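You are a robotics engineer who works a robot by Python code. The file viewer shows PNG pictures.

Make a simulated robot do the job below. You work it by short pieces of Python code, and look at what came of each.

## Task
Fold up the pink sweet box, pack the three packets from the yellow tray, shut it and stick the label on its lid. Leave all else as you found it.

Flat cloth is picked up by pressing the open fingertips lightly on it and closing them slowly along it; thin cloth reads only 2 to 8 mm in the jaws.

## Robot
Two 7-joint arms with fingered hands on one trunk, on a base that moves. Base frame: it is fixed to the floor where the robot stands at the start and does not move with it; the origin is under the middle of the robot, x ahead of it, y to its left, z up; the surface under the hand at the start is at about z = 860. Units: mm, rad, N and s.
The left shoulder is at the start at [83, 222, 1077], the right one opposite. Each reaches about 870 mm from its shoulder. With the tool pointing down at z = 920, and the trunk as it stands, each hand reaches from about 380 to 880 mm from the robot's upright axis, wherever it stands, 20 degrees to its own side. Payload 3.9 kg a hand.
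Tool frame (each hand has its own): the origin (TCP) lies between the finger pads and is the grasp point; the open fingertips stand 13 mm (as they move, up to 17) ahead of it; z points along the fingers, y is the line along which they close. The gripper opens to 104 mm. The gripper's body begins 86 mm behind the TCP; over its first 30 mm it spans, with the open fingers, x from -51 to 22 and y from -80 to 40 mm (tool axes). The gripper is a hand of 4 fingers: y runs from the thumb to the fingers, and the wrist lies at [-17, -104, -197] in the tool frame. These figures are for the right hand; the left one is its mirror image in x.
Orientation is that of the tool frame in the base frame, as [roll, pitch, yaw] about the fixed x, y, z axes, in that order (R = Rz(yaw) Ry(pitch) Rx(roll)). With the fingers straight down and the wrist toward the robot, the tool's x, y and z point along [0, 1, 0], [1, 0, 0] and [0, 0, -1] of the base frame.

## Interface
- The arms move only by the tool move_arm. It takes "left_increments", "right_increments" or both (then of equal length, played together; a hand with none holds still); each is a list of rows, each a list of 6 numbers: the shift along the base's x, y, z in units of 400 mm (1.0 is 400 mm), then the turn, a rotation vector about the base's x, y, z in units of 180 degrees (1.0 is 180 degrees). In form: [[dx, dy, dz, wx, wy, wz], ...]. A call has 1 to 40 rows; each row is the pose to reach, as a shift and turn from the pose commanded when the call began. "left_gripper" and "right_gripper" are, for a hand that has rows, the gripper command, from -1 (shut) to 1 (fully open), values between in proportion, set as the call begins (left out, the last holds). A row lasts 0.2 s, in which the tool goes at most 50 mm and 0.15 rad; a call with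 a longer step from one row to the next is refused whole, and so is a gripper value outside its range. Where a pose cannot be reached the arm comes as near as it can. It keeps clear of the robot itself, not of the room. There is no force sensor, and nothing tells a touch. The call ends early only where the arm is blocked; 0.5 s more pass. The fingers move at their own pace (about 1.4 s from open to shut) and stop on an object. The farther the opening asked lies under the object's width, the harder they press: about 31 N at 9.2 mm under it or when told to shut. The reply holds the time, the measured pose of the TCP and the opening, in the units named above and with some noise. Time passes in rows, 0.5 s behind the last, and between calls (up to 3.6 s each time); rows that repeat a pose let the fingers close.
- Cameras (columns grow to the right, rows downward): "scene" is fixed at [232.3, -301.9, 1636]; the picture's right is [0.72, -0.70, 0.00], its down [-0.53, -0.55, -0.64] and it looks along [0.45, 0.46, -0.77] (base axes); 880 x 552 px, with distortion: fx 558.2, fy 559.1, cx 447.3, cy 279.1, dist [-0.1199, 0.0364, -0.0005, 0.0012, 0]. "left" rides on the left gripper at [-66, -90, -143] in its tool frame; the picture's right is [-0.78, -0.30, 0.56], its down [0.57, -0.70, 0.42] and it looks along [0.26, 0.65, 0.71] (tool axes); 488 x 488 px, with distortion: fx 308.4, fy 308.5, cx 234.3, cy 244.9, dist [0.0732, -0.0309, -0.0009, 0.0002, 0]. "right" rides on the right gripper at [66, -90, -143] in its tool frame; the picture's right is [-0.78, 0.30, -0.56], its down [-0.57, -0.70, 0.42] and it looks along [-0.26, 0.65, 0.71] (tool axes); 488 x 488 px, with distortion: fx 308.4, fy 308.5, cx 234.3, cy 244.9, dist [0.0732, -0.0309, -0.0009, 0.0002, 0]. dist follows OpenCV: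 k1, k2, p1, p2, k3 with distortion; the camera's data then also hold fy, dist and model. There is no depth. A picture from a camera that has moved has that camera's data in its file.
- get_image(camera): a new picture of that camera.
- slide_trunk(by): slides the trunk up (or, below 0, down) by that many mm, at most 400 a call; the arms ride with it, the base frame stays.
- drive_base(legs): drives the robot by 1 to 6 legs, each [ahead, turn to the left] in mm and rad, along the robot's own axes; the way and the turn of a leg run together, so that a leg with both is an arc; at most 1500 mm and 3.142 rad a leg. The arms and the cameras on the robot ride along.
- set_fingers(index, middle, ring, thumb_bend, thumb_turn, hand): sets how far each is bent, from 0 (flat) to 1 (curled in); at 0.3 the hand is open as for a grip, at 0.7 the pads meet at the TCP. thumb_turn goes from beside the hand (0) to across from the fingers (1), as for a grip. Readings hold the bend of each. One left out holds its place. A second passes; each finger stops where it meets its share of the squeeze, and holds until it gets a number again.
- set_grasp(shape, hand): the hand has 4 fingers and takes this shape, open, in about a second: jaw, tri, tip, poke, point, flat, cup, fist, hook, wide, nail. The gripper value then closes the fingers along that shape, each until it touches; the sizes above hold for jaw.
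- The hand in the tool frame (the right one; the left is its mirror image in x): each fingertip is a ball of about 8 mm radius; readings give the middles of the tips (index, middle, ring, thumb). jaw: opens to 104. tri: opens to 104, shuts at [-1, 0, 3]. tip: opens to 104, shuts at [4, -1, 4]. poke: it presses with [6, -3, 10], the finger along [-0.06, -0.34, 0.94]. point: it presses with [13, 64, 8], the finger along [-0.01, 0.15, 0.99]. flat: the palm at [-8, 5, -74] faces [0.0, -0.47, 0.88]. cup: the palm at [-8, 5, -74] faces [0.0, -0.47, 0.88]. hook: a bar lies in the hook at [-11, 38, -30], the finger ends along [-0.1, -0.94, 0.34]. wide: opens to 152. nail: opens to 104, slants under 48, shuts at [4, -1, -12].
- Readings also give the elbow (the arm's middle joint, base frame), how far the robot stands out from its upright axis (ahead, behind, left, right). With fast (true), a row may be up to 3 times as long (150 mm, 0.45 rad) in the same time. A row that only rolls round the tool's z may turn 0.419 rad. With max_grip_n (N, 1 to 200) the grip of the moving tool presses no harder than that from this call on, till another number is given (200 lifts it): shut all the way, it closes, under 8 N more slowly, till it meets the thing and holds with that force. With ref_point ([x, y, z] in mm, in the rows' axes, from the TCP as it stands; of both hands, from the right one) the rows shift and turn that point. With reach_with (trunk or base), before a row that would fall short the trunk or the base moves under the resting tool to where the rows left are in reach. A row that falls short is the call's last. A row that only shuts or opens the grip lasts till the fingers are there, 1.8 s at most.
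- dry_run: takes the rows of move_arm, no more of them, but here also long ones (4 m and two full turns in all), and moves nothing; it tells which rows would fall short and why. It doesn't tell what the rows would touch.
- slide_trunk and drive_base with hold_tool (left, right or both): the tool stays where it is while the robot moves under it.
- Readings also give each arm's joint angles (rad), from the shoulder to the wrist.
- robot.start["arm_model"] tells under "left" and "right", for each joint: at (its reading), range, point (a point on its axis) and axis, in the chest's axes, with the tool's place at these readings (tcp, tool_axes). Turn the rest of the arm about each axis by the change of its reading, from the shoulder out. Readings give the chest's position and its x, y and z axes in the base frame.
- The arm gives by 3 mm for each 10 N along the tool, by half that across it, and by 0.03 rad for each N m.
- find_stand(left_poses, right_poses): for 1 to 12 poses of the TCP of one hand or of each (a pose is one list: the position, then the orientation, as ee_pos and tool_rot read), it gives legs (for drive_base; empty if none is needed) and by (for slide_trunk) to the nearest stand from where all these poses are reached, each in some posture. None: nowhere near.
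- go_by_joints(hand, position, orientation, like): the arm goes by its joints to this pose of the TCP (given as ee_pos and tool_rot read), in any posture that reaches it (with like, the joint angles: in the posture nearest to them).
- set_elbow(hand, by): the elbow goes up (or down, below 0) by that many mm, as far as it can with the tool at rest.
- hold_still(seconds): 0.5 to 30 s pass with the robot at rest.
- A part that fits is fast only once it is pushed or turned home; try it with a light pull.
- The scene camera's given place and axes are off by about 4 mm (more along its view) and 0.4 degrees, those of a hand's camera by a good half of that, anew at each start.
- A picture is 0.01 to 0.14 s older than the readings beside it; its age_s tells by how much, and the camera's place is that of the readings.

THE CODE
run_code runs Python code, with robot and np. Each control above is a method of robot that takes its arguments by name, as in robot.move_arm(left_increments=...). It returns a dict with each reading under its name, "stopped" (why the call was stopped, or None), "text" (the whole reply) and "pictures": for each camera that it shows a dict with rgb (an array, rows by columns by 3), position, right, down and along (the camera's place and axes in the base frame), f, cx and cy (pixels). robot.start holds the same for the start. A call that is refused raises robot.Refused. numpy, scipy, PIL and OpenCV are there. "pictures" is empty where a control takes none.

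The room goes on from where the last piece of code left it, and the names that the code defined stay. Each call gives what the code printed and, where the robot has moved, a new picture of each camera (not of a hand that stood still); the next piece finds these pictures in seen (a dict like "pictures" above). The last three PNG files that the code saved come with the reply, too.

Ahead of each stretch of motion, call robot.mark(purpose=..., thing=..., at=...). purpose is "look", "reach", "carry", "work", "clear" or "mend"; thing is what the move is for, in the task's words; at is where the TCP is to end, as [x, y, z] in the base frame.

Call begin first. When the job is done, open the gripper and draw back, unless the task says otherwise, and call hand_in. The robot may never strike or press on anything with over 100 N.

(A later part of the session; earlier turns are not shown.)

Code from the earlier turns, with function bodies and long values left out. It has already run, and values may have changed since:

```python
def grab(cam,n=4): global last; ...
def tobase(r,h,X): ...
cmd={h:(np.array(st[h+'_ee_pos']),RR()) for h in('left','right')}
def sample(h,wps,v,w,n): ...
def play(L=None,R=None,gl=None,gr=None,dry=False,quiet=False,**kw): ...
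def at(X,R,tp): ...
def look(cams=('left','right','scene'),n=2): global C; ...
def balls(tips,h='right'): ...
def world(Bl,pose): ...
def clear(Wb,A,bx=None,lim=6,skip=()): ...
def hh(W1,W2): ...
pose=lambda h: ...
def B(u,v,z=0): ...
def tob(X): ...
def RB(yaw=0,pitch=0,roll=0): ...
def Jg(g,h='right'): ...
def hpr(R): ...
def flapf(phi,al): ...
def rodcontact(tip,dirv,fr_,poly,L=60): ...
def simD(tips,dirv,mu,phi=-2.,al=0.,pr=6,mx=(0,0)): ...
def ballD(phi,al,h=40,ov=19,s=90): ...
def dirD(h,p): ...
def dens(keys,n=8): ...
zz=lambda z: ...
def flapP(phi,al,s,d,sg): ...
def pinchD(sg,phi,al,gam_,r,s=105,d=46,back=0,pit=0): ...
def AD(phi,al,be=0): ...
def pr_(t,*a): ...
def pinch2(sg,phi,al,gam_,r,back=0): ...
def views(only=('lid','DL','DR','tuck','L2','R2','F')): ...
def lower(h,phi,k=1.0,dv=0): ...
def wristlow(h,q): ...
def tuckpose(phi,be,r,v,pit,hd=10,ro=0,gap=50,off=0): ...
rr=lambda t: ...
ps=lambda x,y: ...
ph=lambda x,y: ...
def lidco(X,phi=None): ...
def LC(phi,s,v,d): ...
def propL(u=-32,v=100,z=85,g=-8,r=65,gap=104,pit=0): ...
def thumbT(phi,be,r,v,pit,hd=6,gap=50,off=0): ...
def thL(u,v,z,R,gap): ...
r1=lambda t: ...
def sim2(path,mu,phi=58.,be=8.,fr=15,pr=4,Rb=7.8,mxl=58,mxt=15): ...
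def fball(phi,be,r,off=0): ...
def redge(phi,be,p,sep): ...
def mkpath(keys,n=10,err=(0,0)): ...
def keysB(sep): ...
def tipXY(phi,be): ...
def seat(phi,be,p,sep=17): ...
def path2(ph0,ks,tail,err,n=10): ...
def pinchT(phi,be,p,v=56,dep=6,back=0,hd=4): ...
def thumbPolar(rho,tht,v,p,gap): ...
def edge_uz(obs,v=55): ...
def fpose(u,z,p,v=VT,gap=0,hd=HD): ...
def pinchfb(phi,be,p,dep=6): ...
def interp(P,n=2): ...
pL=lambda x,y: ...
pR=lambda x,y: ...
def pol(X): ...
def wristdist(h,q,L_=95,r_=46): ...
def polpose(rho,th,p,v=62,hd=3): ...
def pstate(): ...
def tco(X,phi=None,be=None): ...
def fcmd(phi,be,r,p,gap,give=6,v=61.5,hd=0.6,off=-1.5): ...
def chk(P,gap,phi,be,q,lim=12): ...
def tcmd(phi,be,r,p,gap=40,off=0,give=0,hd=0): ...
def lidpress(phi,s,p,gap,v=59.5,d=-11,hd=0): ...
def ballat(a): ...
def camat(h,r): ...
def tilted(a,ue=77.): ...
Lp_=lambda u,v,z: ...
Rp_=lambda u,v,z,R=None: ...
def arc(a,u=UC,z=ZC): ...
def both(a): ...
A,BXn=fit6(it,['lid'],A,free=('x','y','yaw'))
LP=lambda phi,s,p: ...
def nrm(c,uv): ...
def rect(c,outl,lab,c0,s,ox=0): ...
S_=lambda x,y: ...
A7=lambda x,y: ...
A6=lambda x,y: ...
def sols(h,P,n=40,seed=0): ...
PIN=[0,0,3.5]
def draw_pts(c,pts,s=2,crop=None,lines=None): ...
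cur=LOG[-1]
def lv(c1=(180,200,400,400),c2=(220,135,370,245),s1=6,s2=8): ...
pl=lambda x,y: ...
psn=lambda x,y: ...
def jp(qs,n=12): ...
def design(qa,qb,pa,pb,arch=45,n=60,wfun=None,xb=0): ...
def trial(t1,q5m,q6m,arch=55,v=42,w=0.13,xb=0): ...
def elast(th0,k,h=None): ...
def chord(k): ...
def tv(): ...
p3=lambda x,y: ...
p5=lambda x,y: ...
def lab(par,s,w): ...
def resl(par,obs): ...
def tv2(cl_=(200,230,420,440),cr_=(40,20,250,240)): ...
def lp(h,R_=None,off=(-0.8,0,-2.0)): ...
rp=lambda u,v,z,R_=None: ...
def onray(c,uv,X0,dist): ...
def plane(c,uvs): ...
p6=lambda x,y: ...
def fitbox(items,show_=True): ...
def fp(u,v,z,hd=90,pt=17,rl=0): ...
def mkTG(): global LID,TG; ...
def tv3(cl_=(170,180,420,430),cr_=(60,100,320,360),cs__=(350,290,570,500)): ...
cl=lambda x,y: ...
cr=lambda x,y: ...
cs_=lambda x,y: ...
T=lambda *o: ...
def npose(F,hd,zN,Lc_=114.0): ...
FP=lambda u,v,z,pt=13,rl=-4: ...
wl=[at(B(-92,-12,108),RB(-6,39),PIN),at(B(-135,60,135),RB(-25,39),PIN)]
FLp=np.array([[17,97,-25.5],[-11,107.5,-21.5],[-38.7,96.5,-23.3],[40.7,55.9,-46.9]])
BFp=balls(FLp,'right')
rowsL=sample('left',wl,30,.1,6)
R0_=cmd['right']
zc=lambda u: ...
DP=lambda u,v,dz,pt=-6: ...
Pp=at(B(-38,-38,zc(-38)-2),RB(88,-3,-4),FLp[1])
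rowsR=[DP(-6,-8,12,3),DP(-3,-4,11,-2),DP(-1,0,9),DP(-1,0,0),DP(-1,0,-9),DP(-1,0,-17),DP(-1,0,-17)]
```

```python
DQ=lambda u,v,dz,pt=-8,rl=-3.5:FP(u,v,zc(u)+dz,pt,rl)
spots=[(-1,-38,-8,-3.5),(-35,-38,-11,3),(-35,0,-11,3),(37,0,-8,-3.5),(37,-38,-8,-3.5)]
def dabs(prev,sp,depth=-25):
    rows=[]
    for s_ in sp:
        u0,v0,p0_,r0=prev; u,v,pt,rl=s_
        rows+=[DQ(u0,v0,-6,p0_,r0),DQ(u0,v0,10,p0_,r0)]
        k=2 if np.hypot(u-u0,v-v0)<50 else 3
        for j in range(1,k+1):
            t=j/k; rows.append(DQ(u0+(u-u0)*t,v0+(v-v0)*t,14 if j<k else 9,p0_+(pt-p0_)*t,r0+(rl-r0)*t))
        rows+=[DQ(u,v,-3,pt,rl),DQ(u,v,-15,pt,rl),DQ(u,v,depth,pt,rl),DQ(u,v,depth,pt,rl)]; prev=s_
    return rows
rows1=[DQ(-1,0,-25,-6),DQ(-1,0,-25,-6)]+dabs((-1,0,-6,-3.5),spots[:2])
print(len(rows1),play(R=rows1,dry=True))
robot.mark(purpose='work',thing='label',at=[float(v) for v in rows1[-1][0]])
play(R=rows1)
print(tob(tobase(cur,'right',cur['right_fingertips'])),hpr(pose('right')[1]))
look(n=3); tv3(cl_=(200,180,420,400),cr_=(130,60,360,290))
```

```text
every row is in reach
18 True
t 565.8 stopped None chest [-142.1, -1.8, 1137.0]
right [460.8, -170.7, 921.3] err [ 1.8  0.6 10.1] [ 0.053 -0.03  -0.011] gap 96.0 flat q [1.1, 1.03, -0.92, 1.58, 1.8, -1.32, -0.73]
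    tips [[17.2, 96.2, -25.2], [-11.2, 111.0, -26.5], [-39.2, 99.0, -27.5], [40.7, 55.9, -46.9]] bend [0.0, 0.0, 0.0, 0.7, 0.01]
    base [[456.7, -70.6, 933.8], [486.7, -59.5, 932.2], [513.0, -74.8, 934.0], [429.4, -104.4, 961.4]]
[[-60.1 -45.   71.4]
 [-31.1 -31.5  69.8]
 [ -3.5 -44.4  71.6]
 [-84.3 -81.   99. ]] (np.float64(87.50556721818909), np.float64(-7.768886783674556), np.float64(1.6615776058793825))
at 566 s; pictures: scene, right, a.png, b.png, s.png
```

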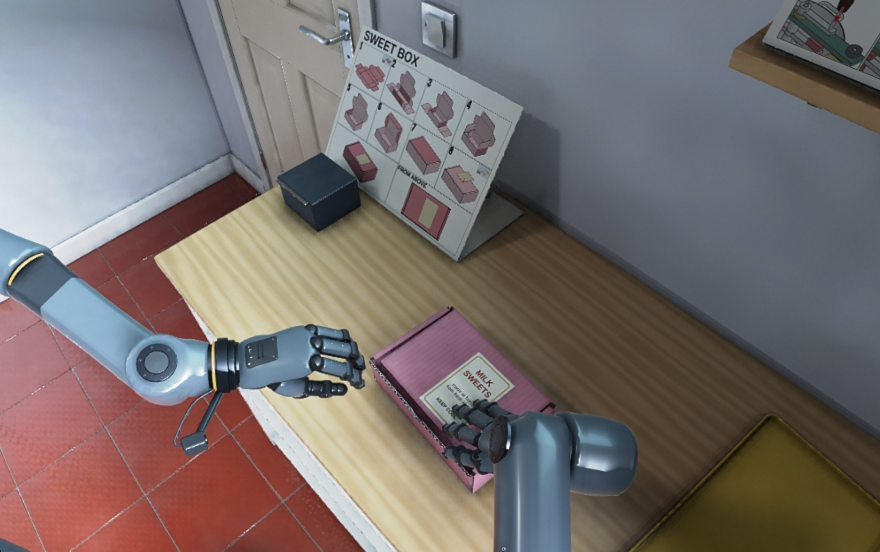

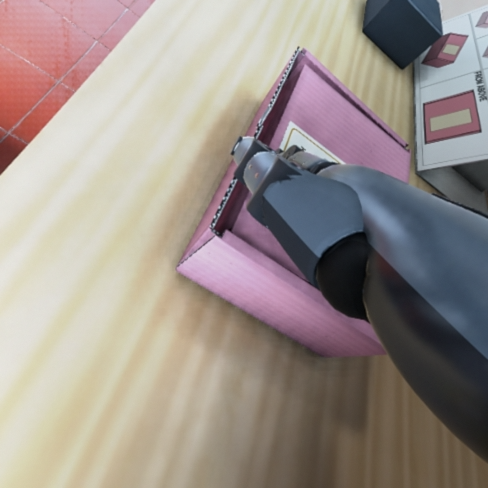

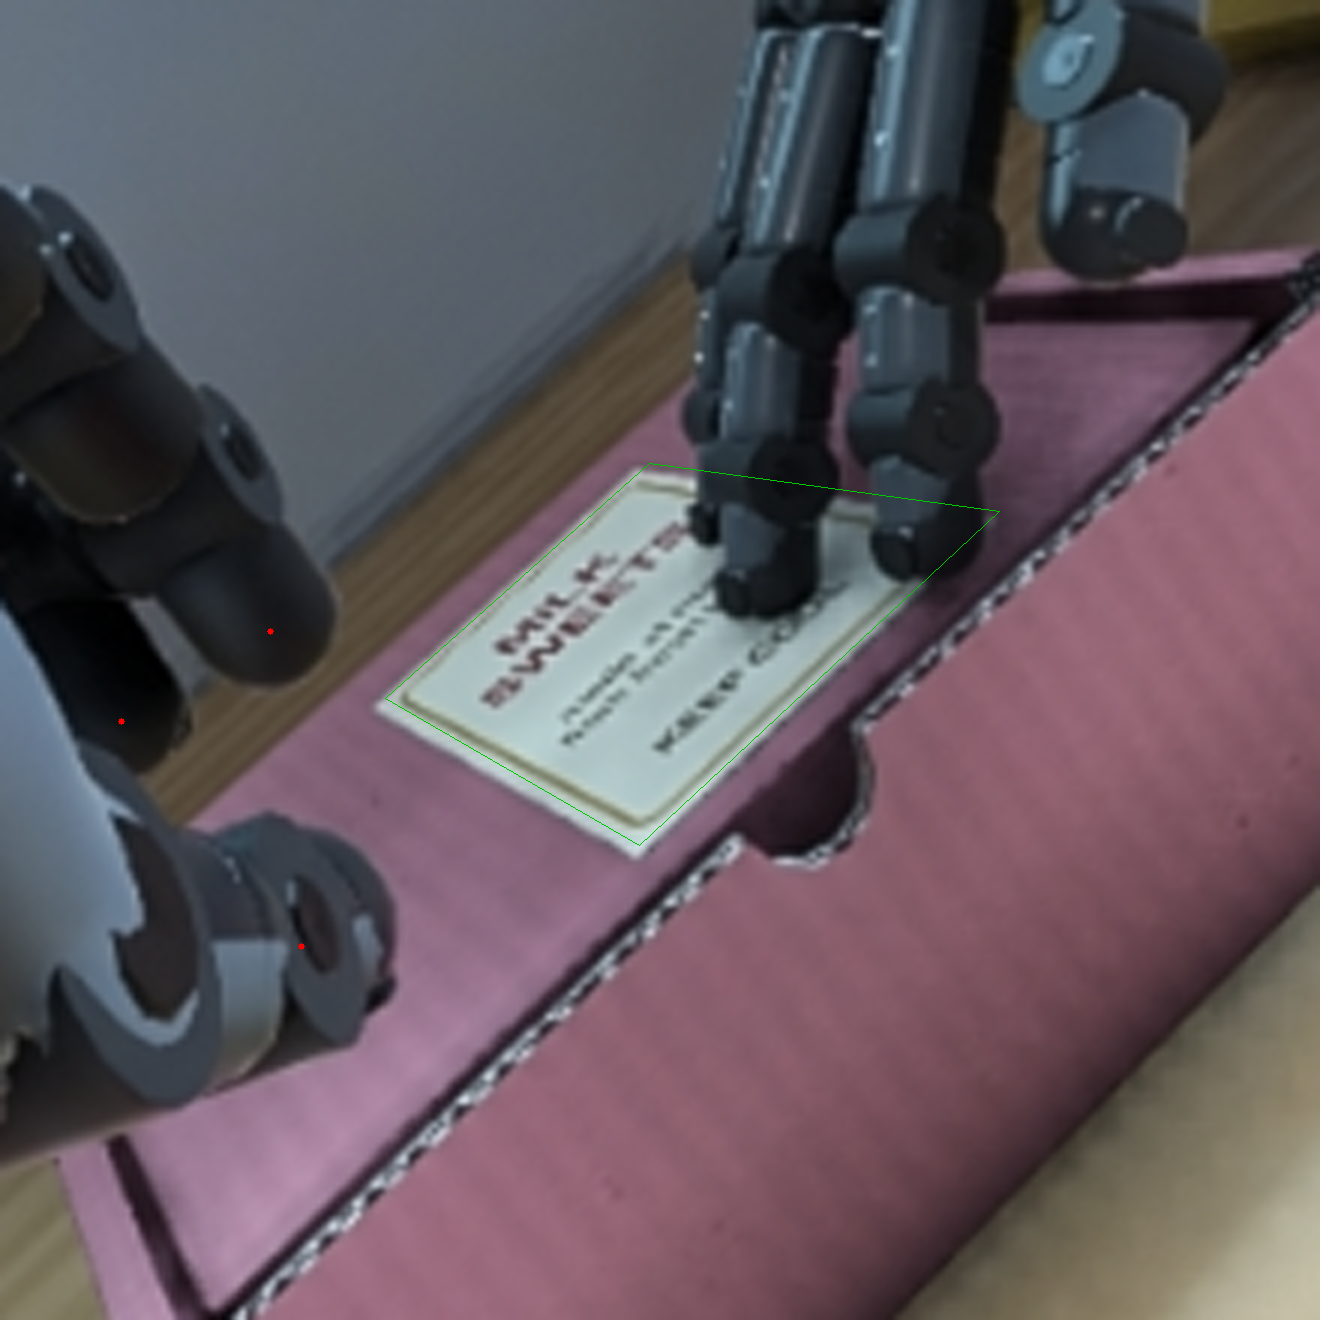

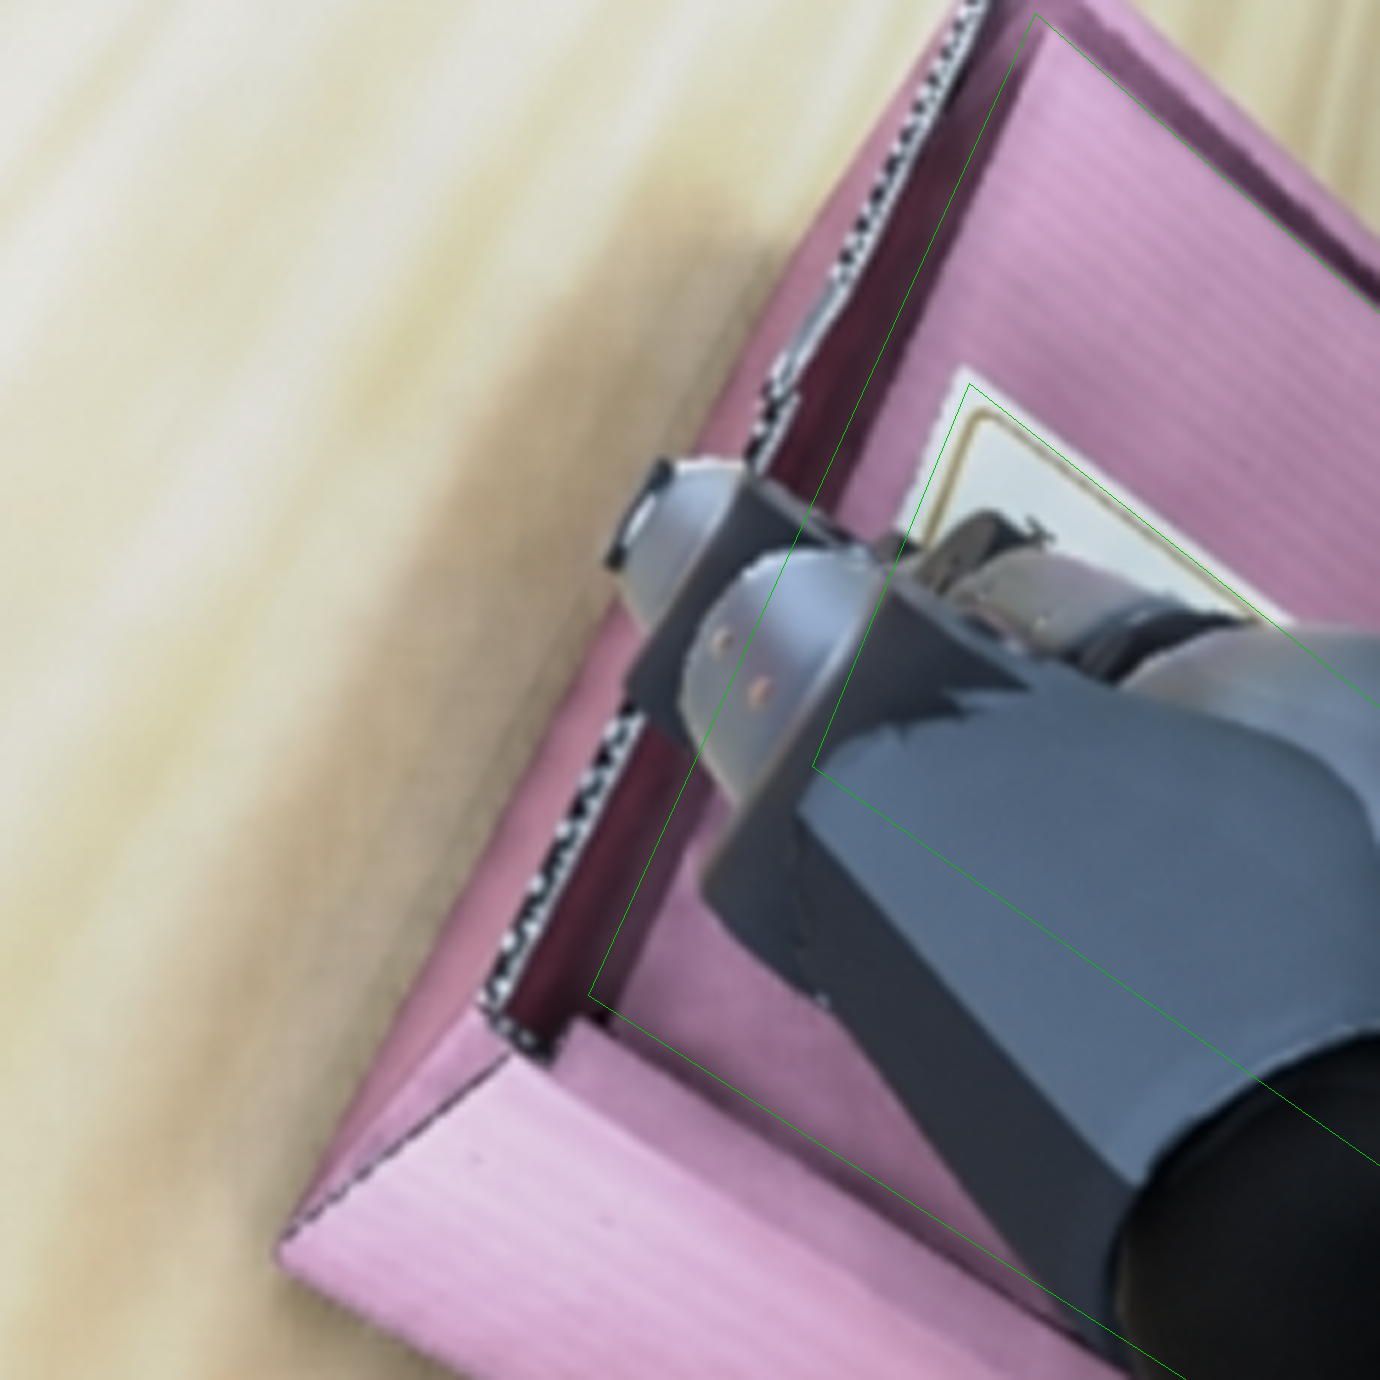

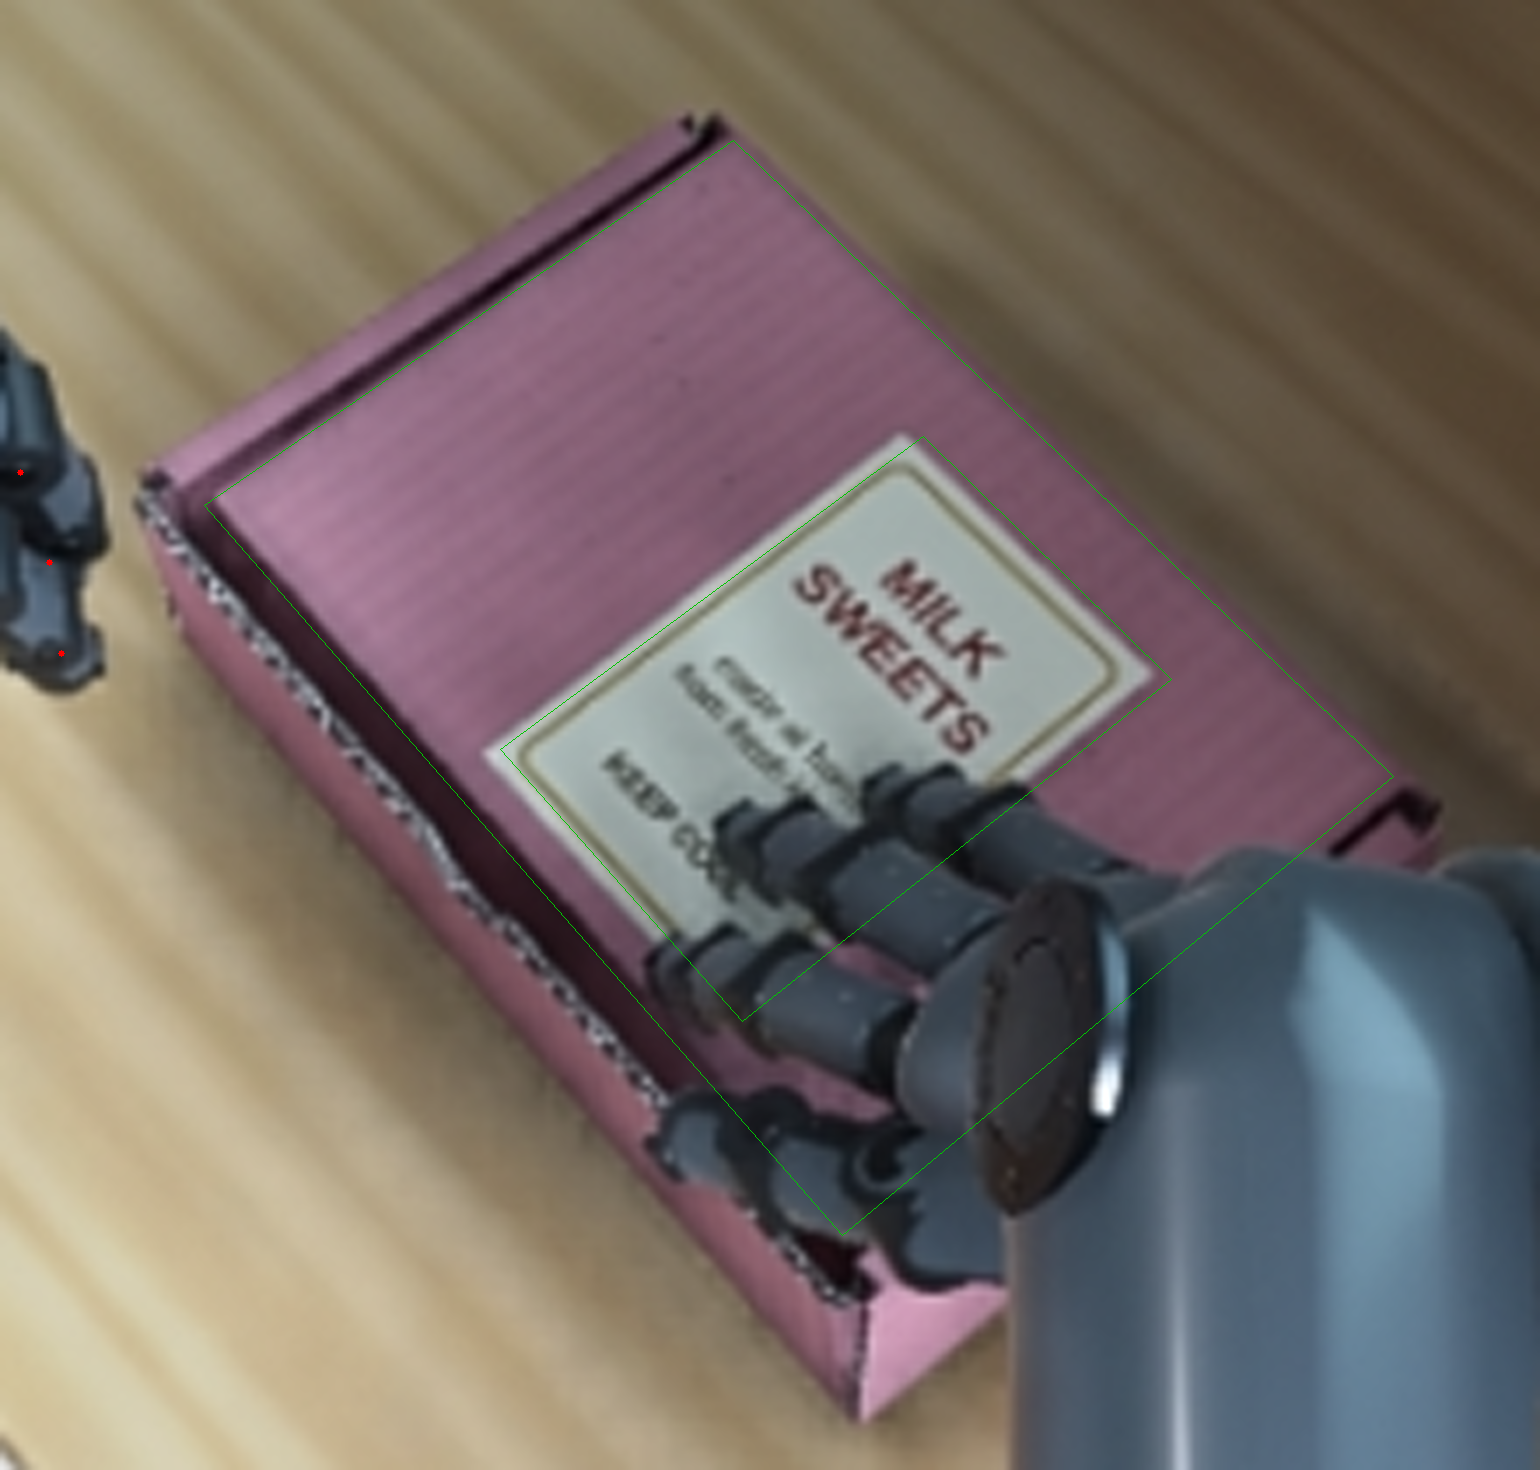

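```python
rows2=dabs(spots[1],[(-39,-4,-11,3),(35,-4,-8,-3.5),(35,-42,-8,-3.5)],depth=-26)
print(len(rows2),play(R=rows2,dry=True))
robot.mark(purpose='work',thing='label',at=[float(v) for v in rows2[-1][0]])
play(R=rows2)
print(tob(tobase(cur,'right',cur['right_fingertips'])),hpr(pose('right')[1]))
look(n=3); tv3(cl_=(200,180,420,400),cr_=(130,60,360,290))
```

```text
every row is in reach
25 True
t 571.3 stopped None chest [-142.0, -1.2, 1142.9]
right [529.3, -183.5, 917.5] err [ 0.7 -2.3 10. ] [ 0.057 -0.026 -0.01 ] gap 0.1 flat q [1.14, 0.89, -0.9, 1.3, 1.75, -1.28, -0.92]
    tips [[16.6, 97.5, -25.4], [-10.3, 110.2, -24.4], [-38.6, 96.5, -24.3], [40.7, 55.9, -46.9]] bend [0.0, 0.0, 0.0, 0.7, 0.01]
    base [[524.7, -82.8, 933.7], [553.1, -73.9, 933.8], [579.2, -91.2, 937.1], [493.7, -118.7, 956.4]]
[[  8.8 -51.4  71.3]
 [ 36.4 -40.2  71.4]
 [ 63.8 -55.2  74.7]
 [-19.1 -89.9  94. ]] (np.float64(87.16179254111059), np.float64(-4.560323130941936), np.float64(-4.583662361046577))
at 571 s; pictures: scene, right, a.png, b.png, s.png
```

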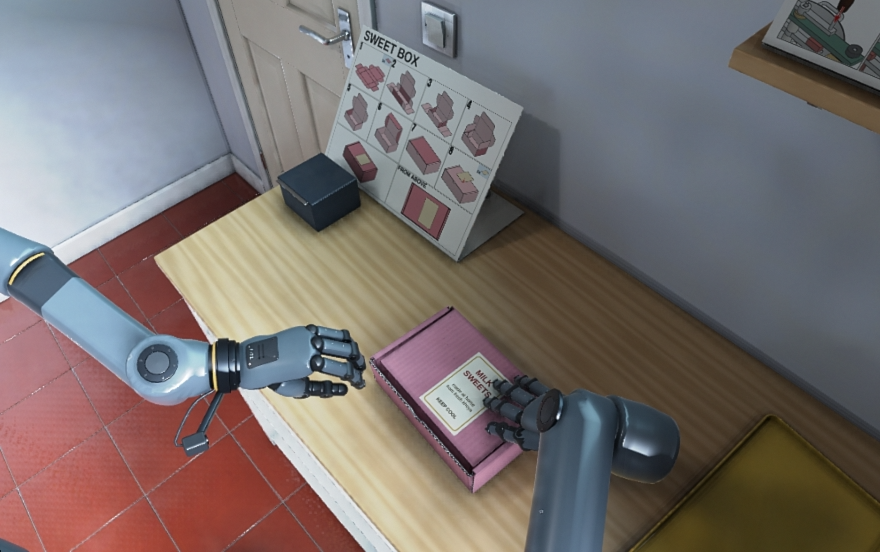

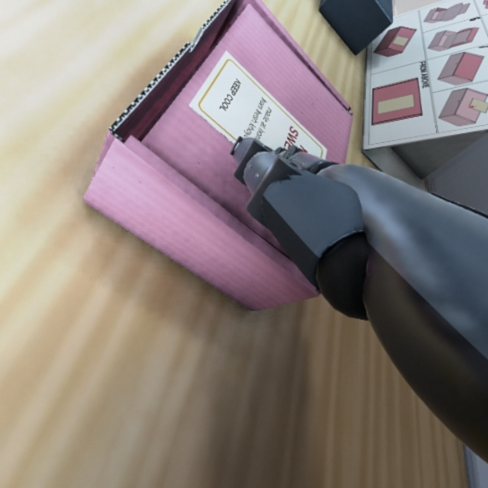

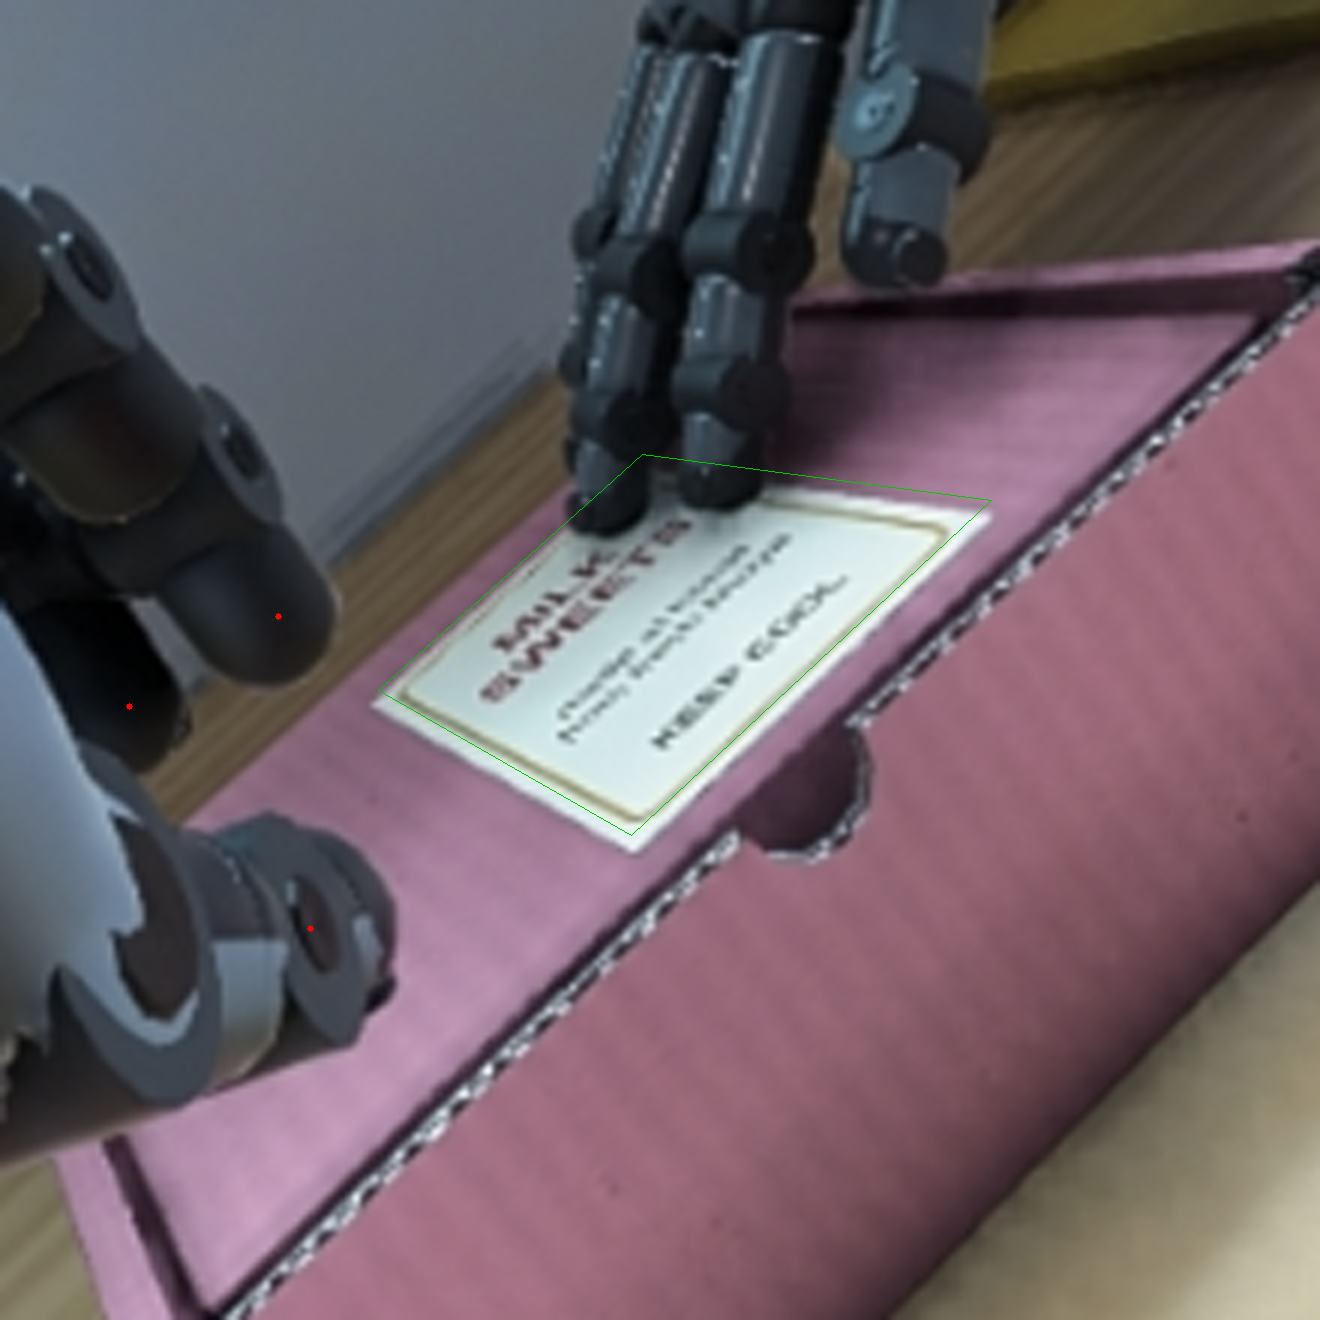

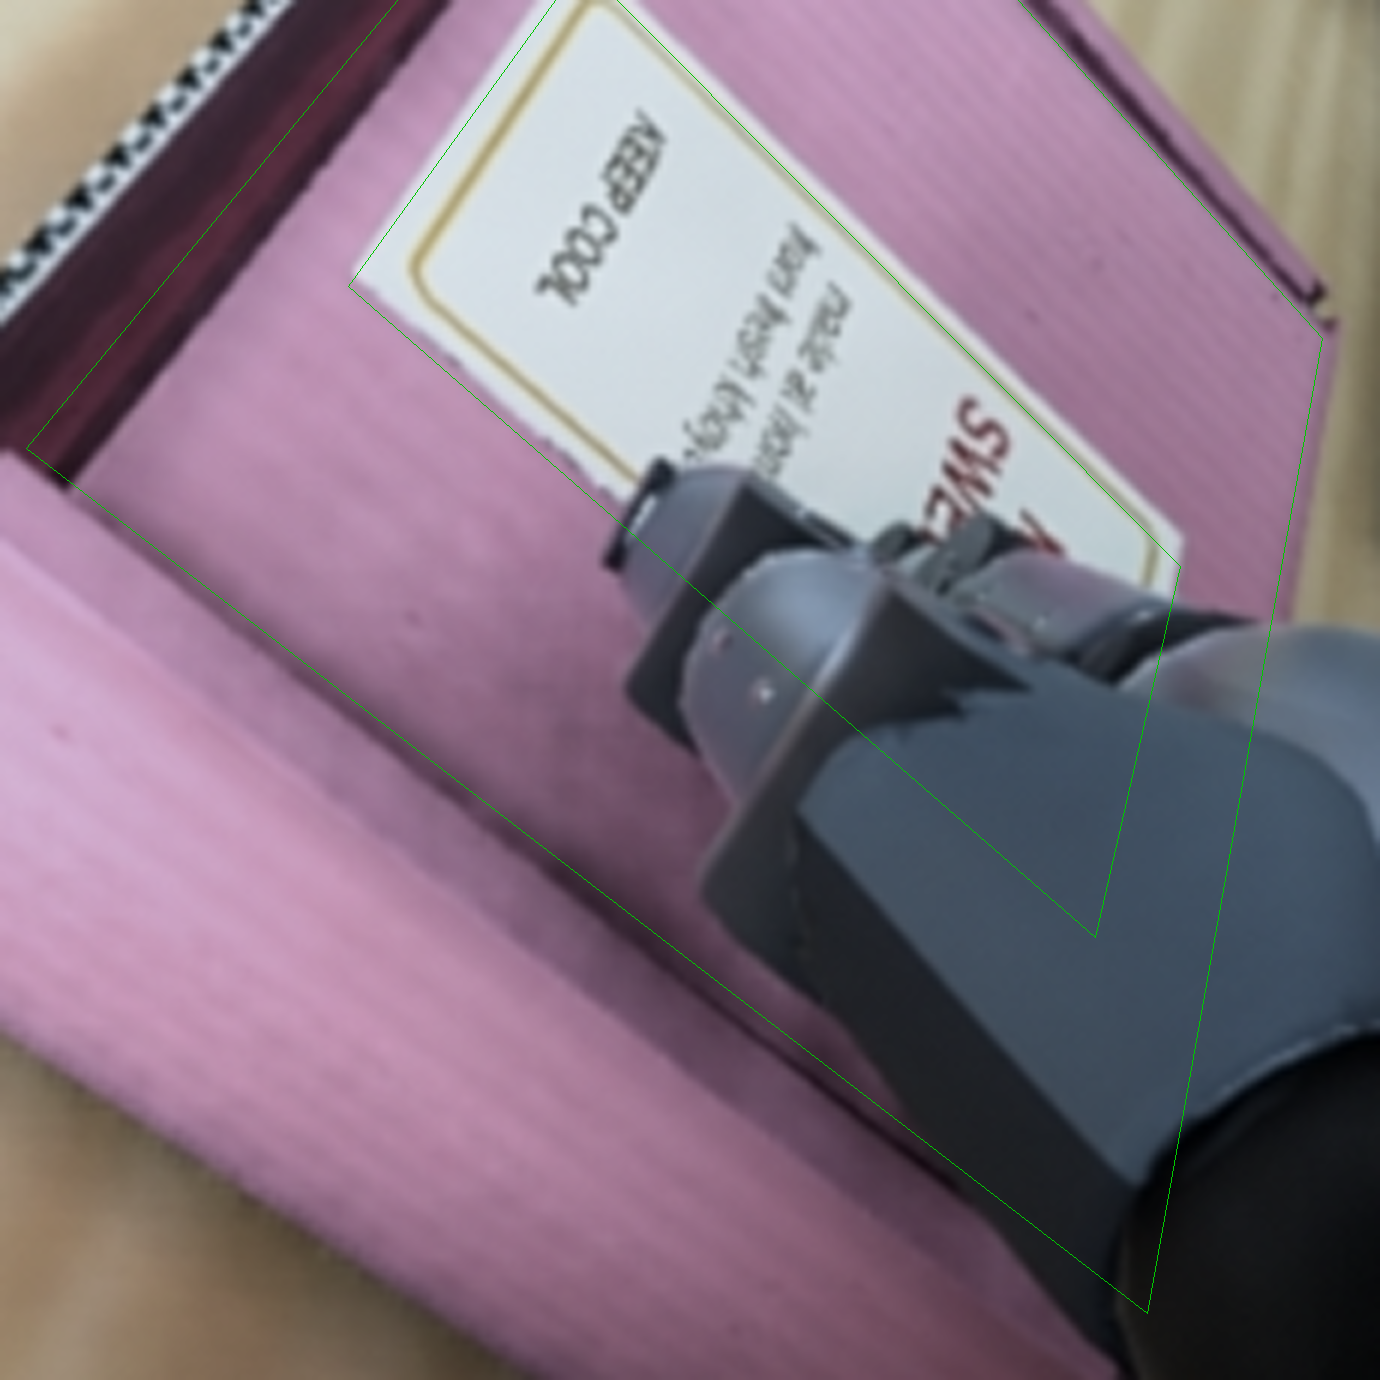

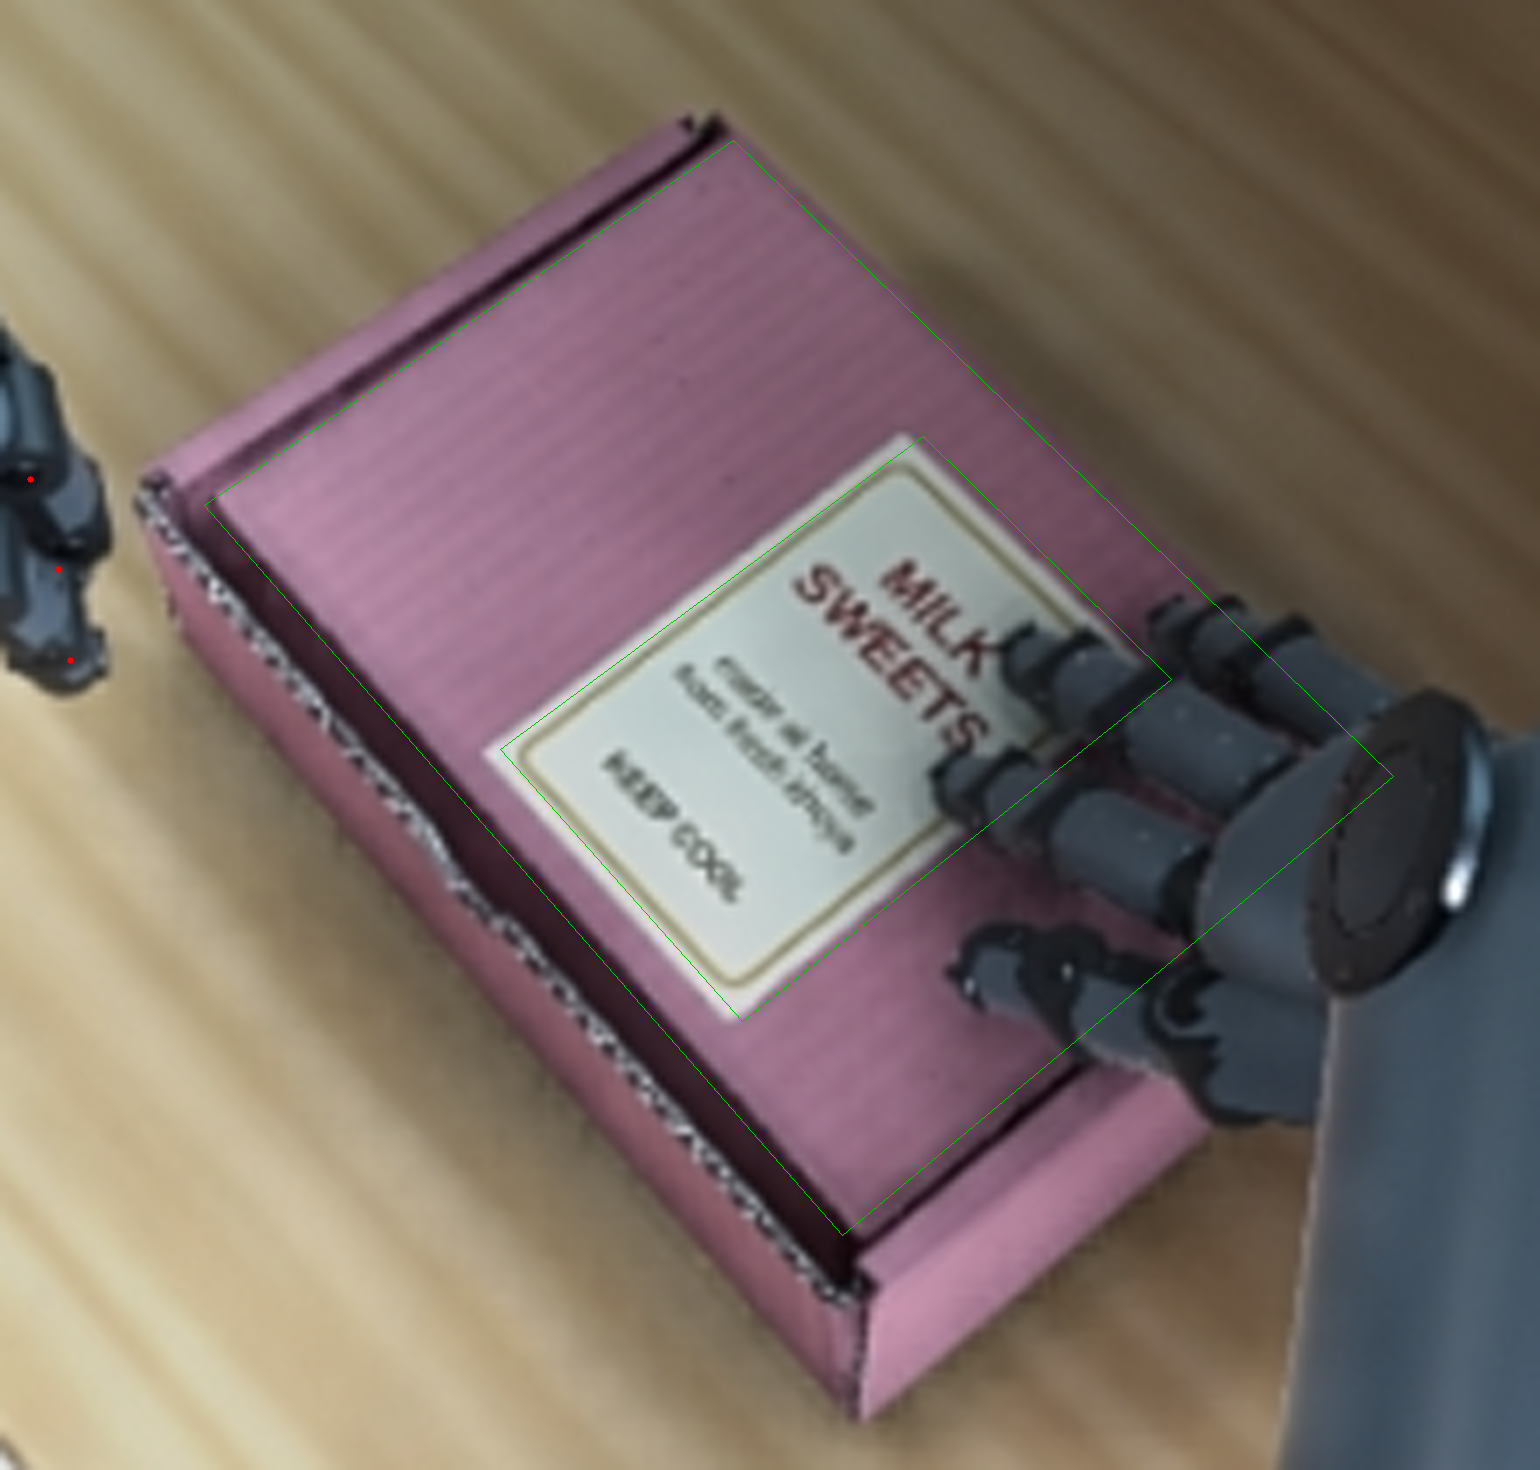

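```python
Cref={k:grab(k,8) for k in('left','scene')}
rows3=[DQ(35,-41,-14),DQ(34,-40,-7),DQ(26,-39,-6.5),DQ(16,-39,-6.5),DQ(6,-39,-6.5),DQ(-2,-39,-6.5)]
robot.mark(purpose='work',thing='label',at=[float(v) for v in rows3[-1][0]])
play(R=rows3)
print(tob(tobase(cur,'right',cur['right_fingertips'])),hpr(pose('right')[1]))
look(n=6); tv3(cl_=(200,180,420,400),cr_=(130,60,360,290))
```

```text
t 573.0 stopped None chest [-139.4, -0.3, 1142.4]
right [493.0, -176.0, 928.1] err [ 1.  -0.9  3.3] [ 0.018 -0.013 -0.017] gap 95.9 flat q [1.09, 1.0, -0.89, 1.54, 1.72, -1.27, -0.78]
    tips [[15.5, 94.6, -24.6], [-10.6, 104.8, -18.5], [-38.4, 96.4, -23.8], [40.7, 55.9, -46.9]] bend [0.01, 0.01, 0.0, 0.7, 0.01]
    base [[490.0, -77.8, 940.1], [517.6, -72.1, 934.7], [543.6, -83.5, 943.0], [458.3, -109.5, 965.0]]
[[-26.2 -49.4  77.7]
 [  0.8 -41.4  72.3]
 [ 27.7 -50.6  80.6]
 [-55.1 -83.7 102.6]] (np.float64(86.93260942305825), np.float64(-6.852154311465237), np.float64(-4.125296124941918))
at 573 s; pictures: scene, right, a.png, b.png, s.png
```

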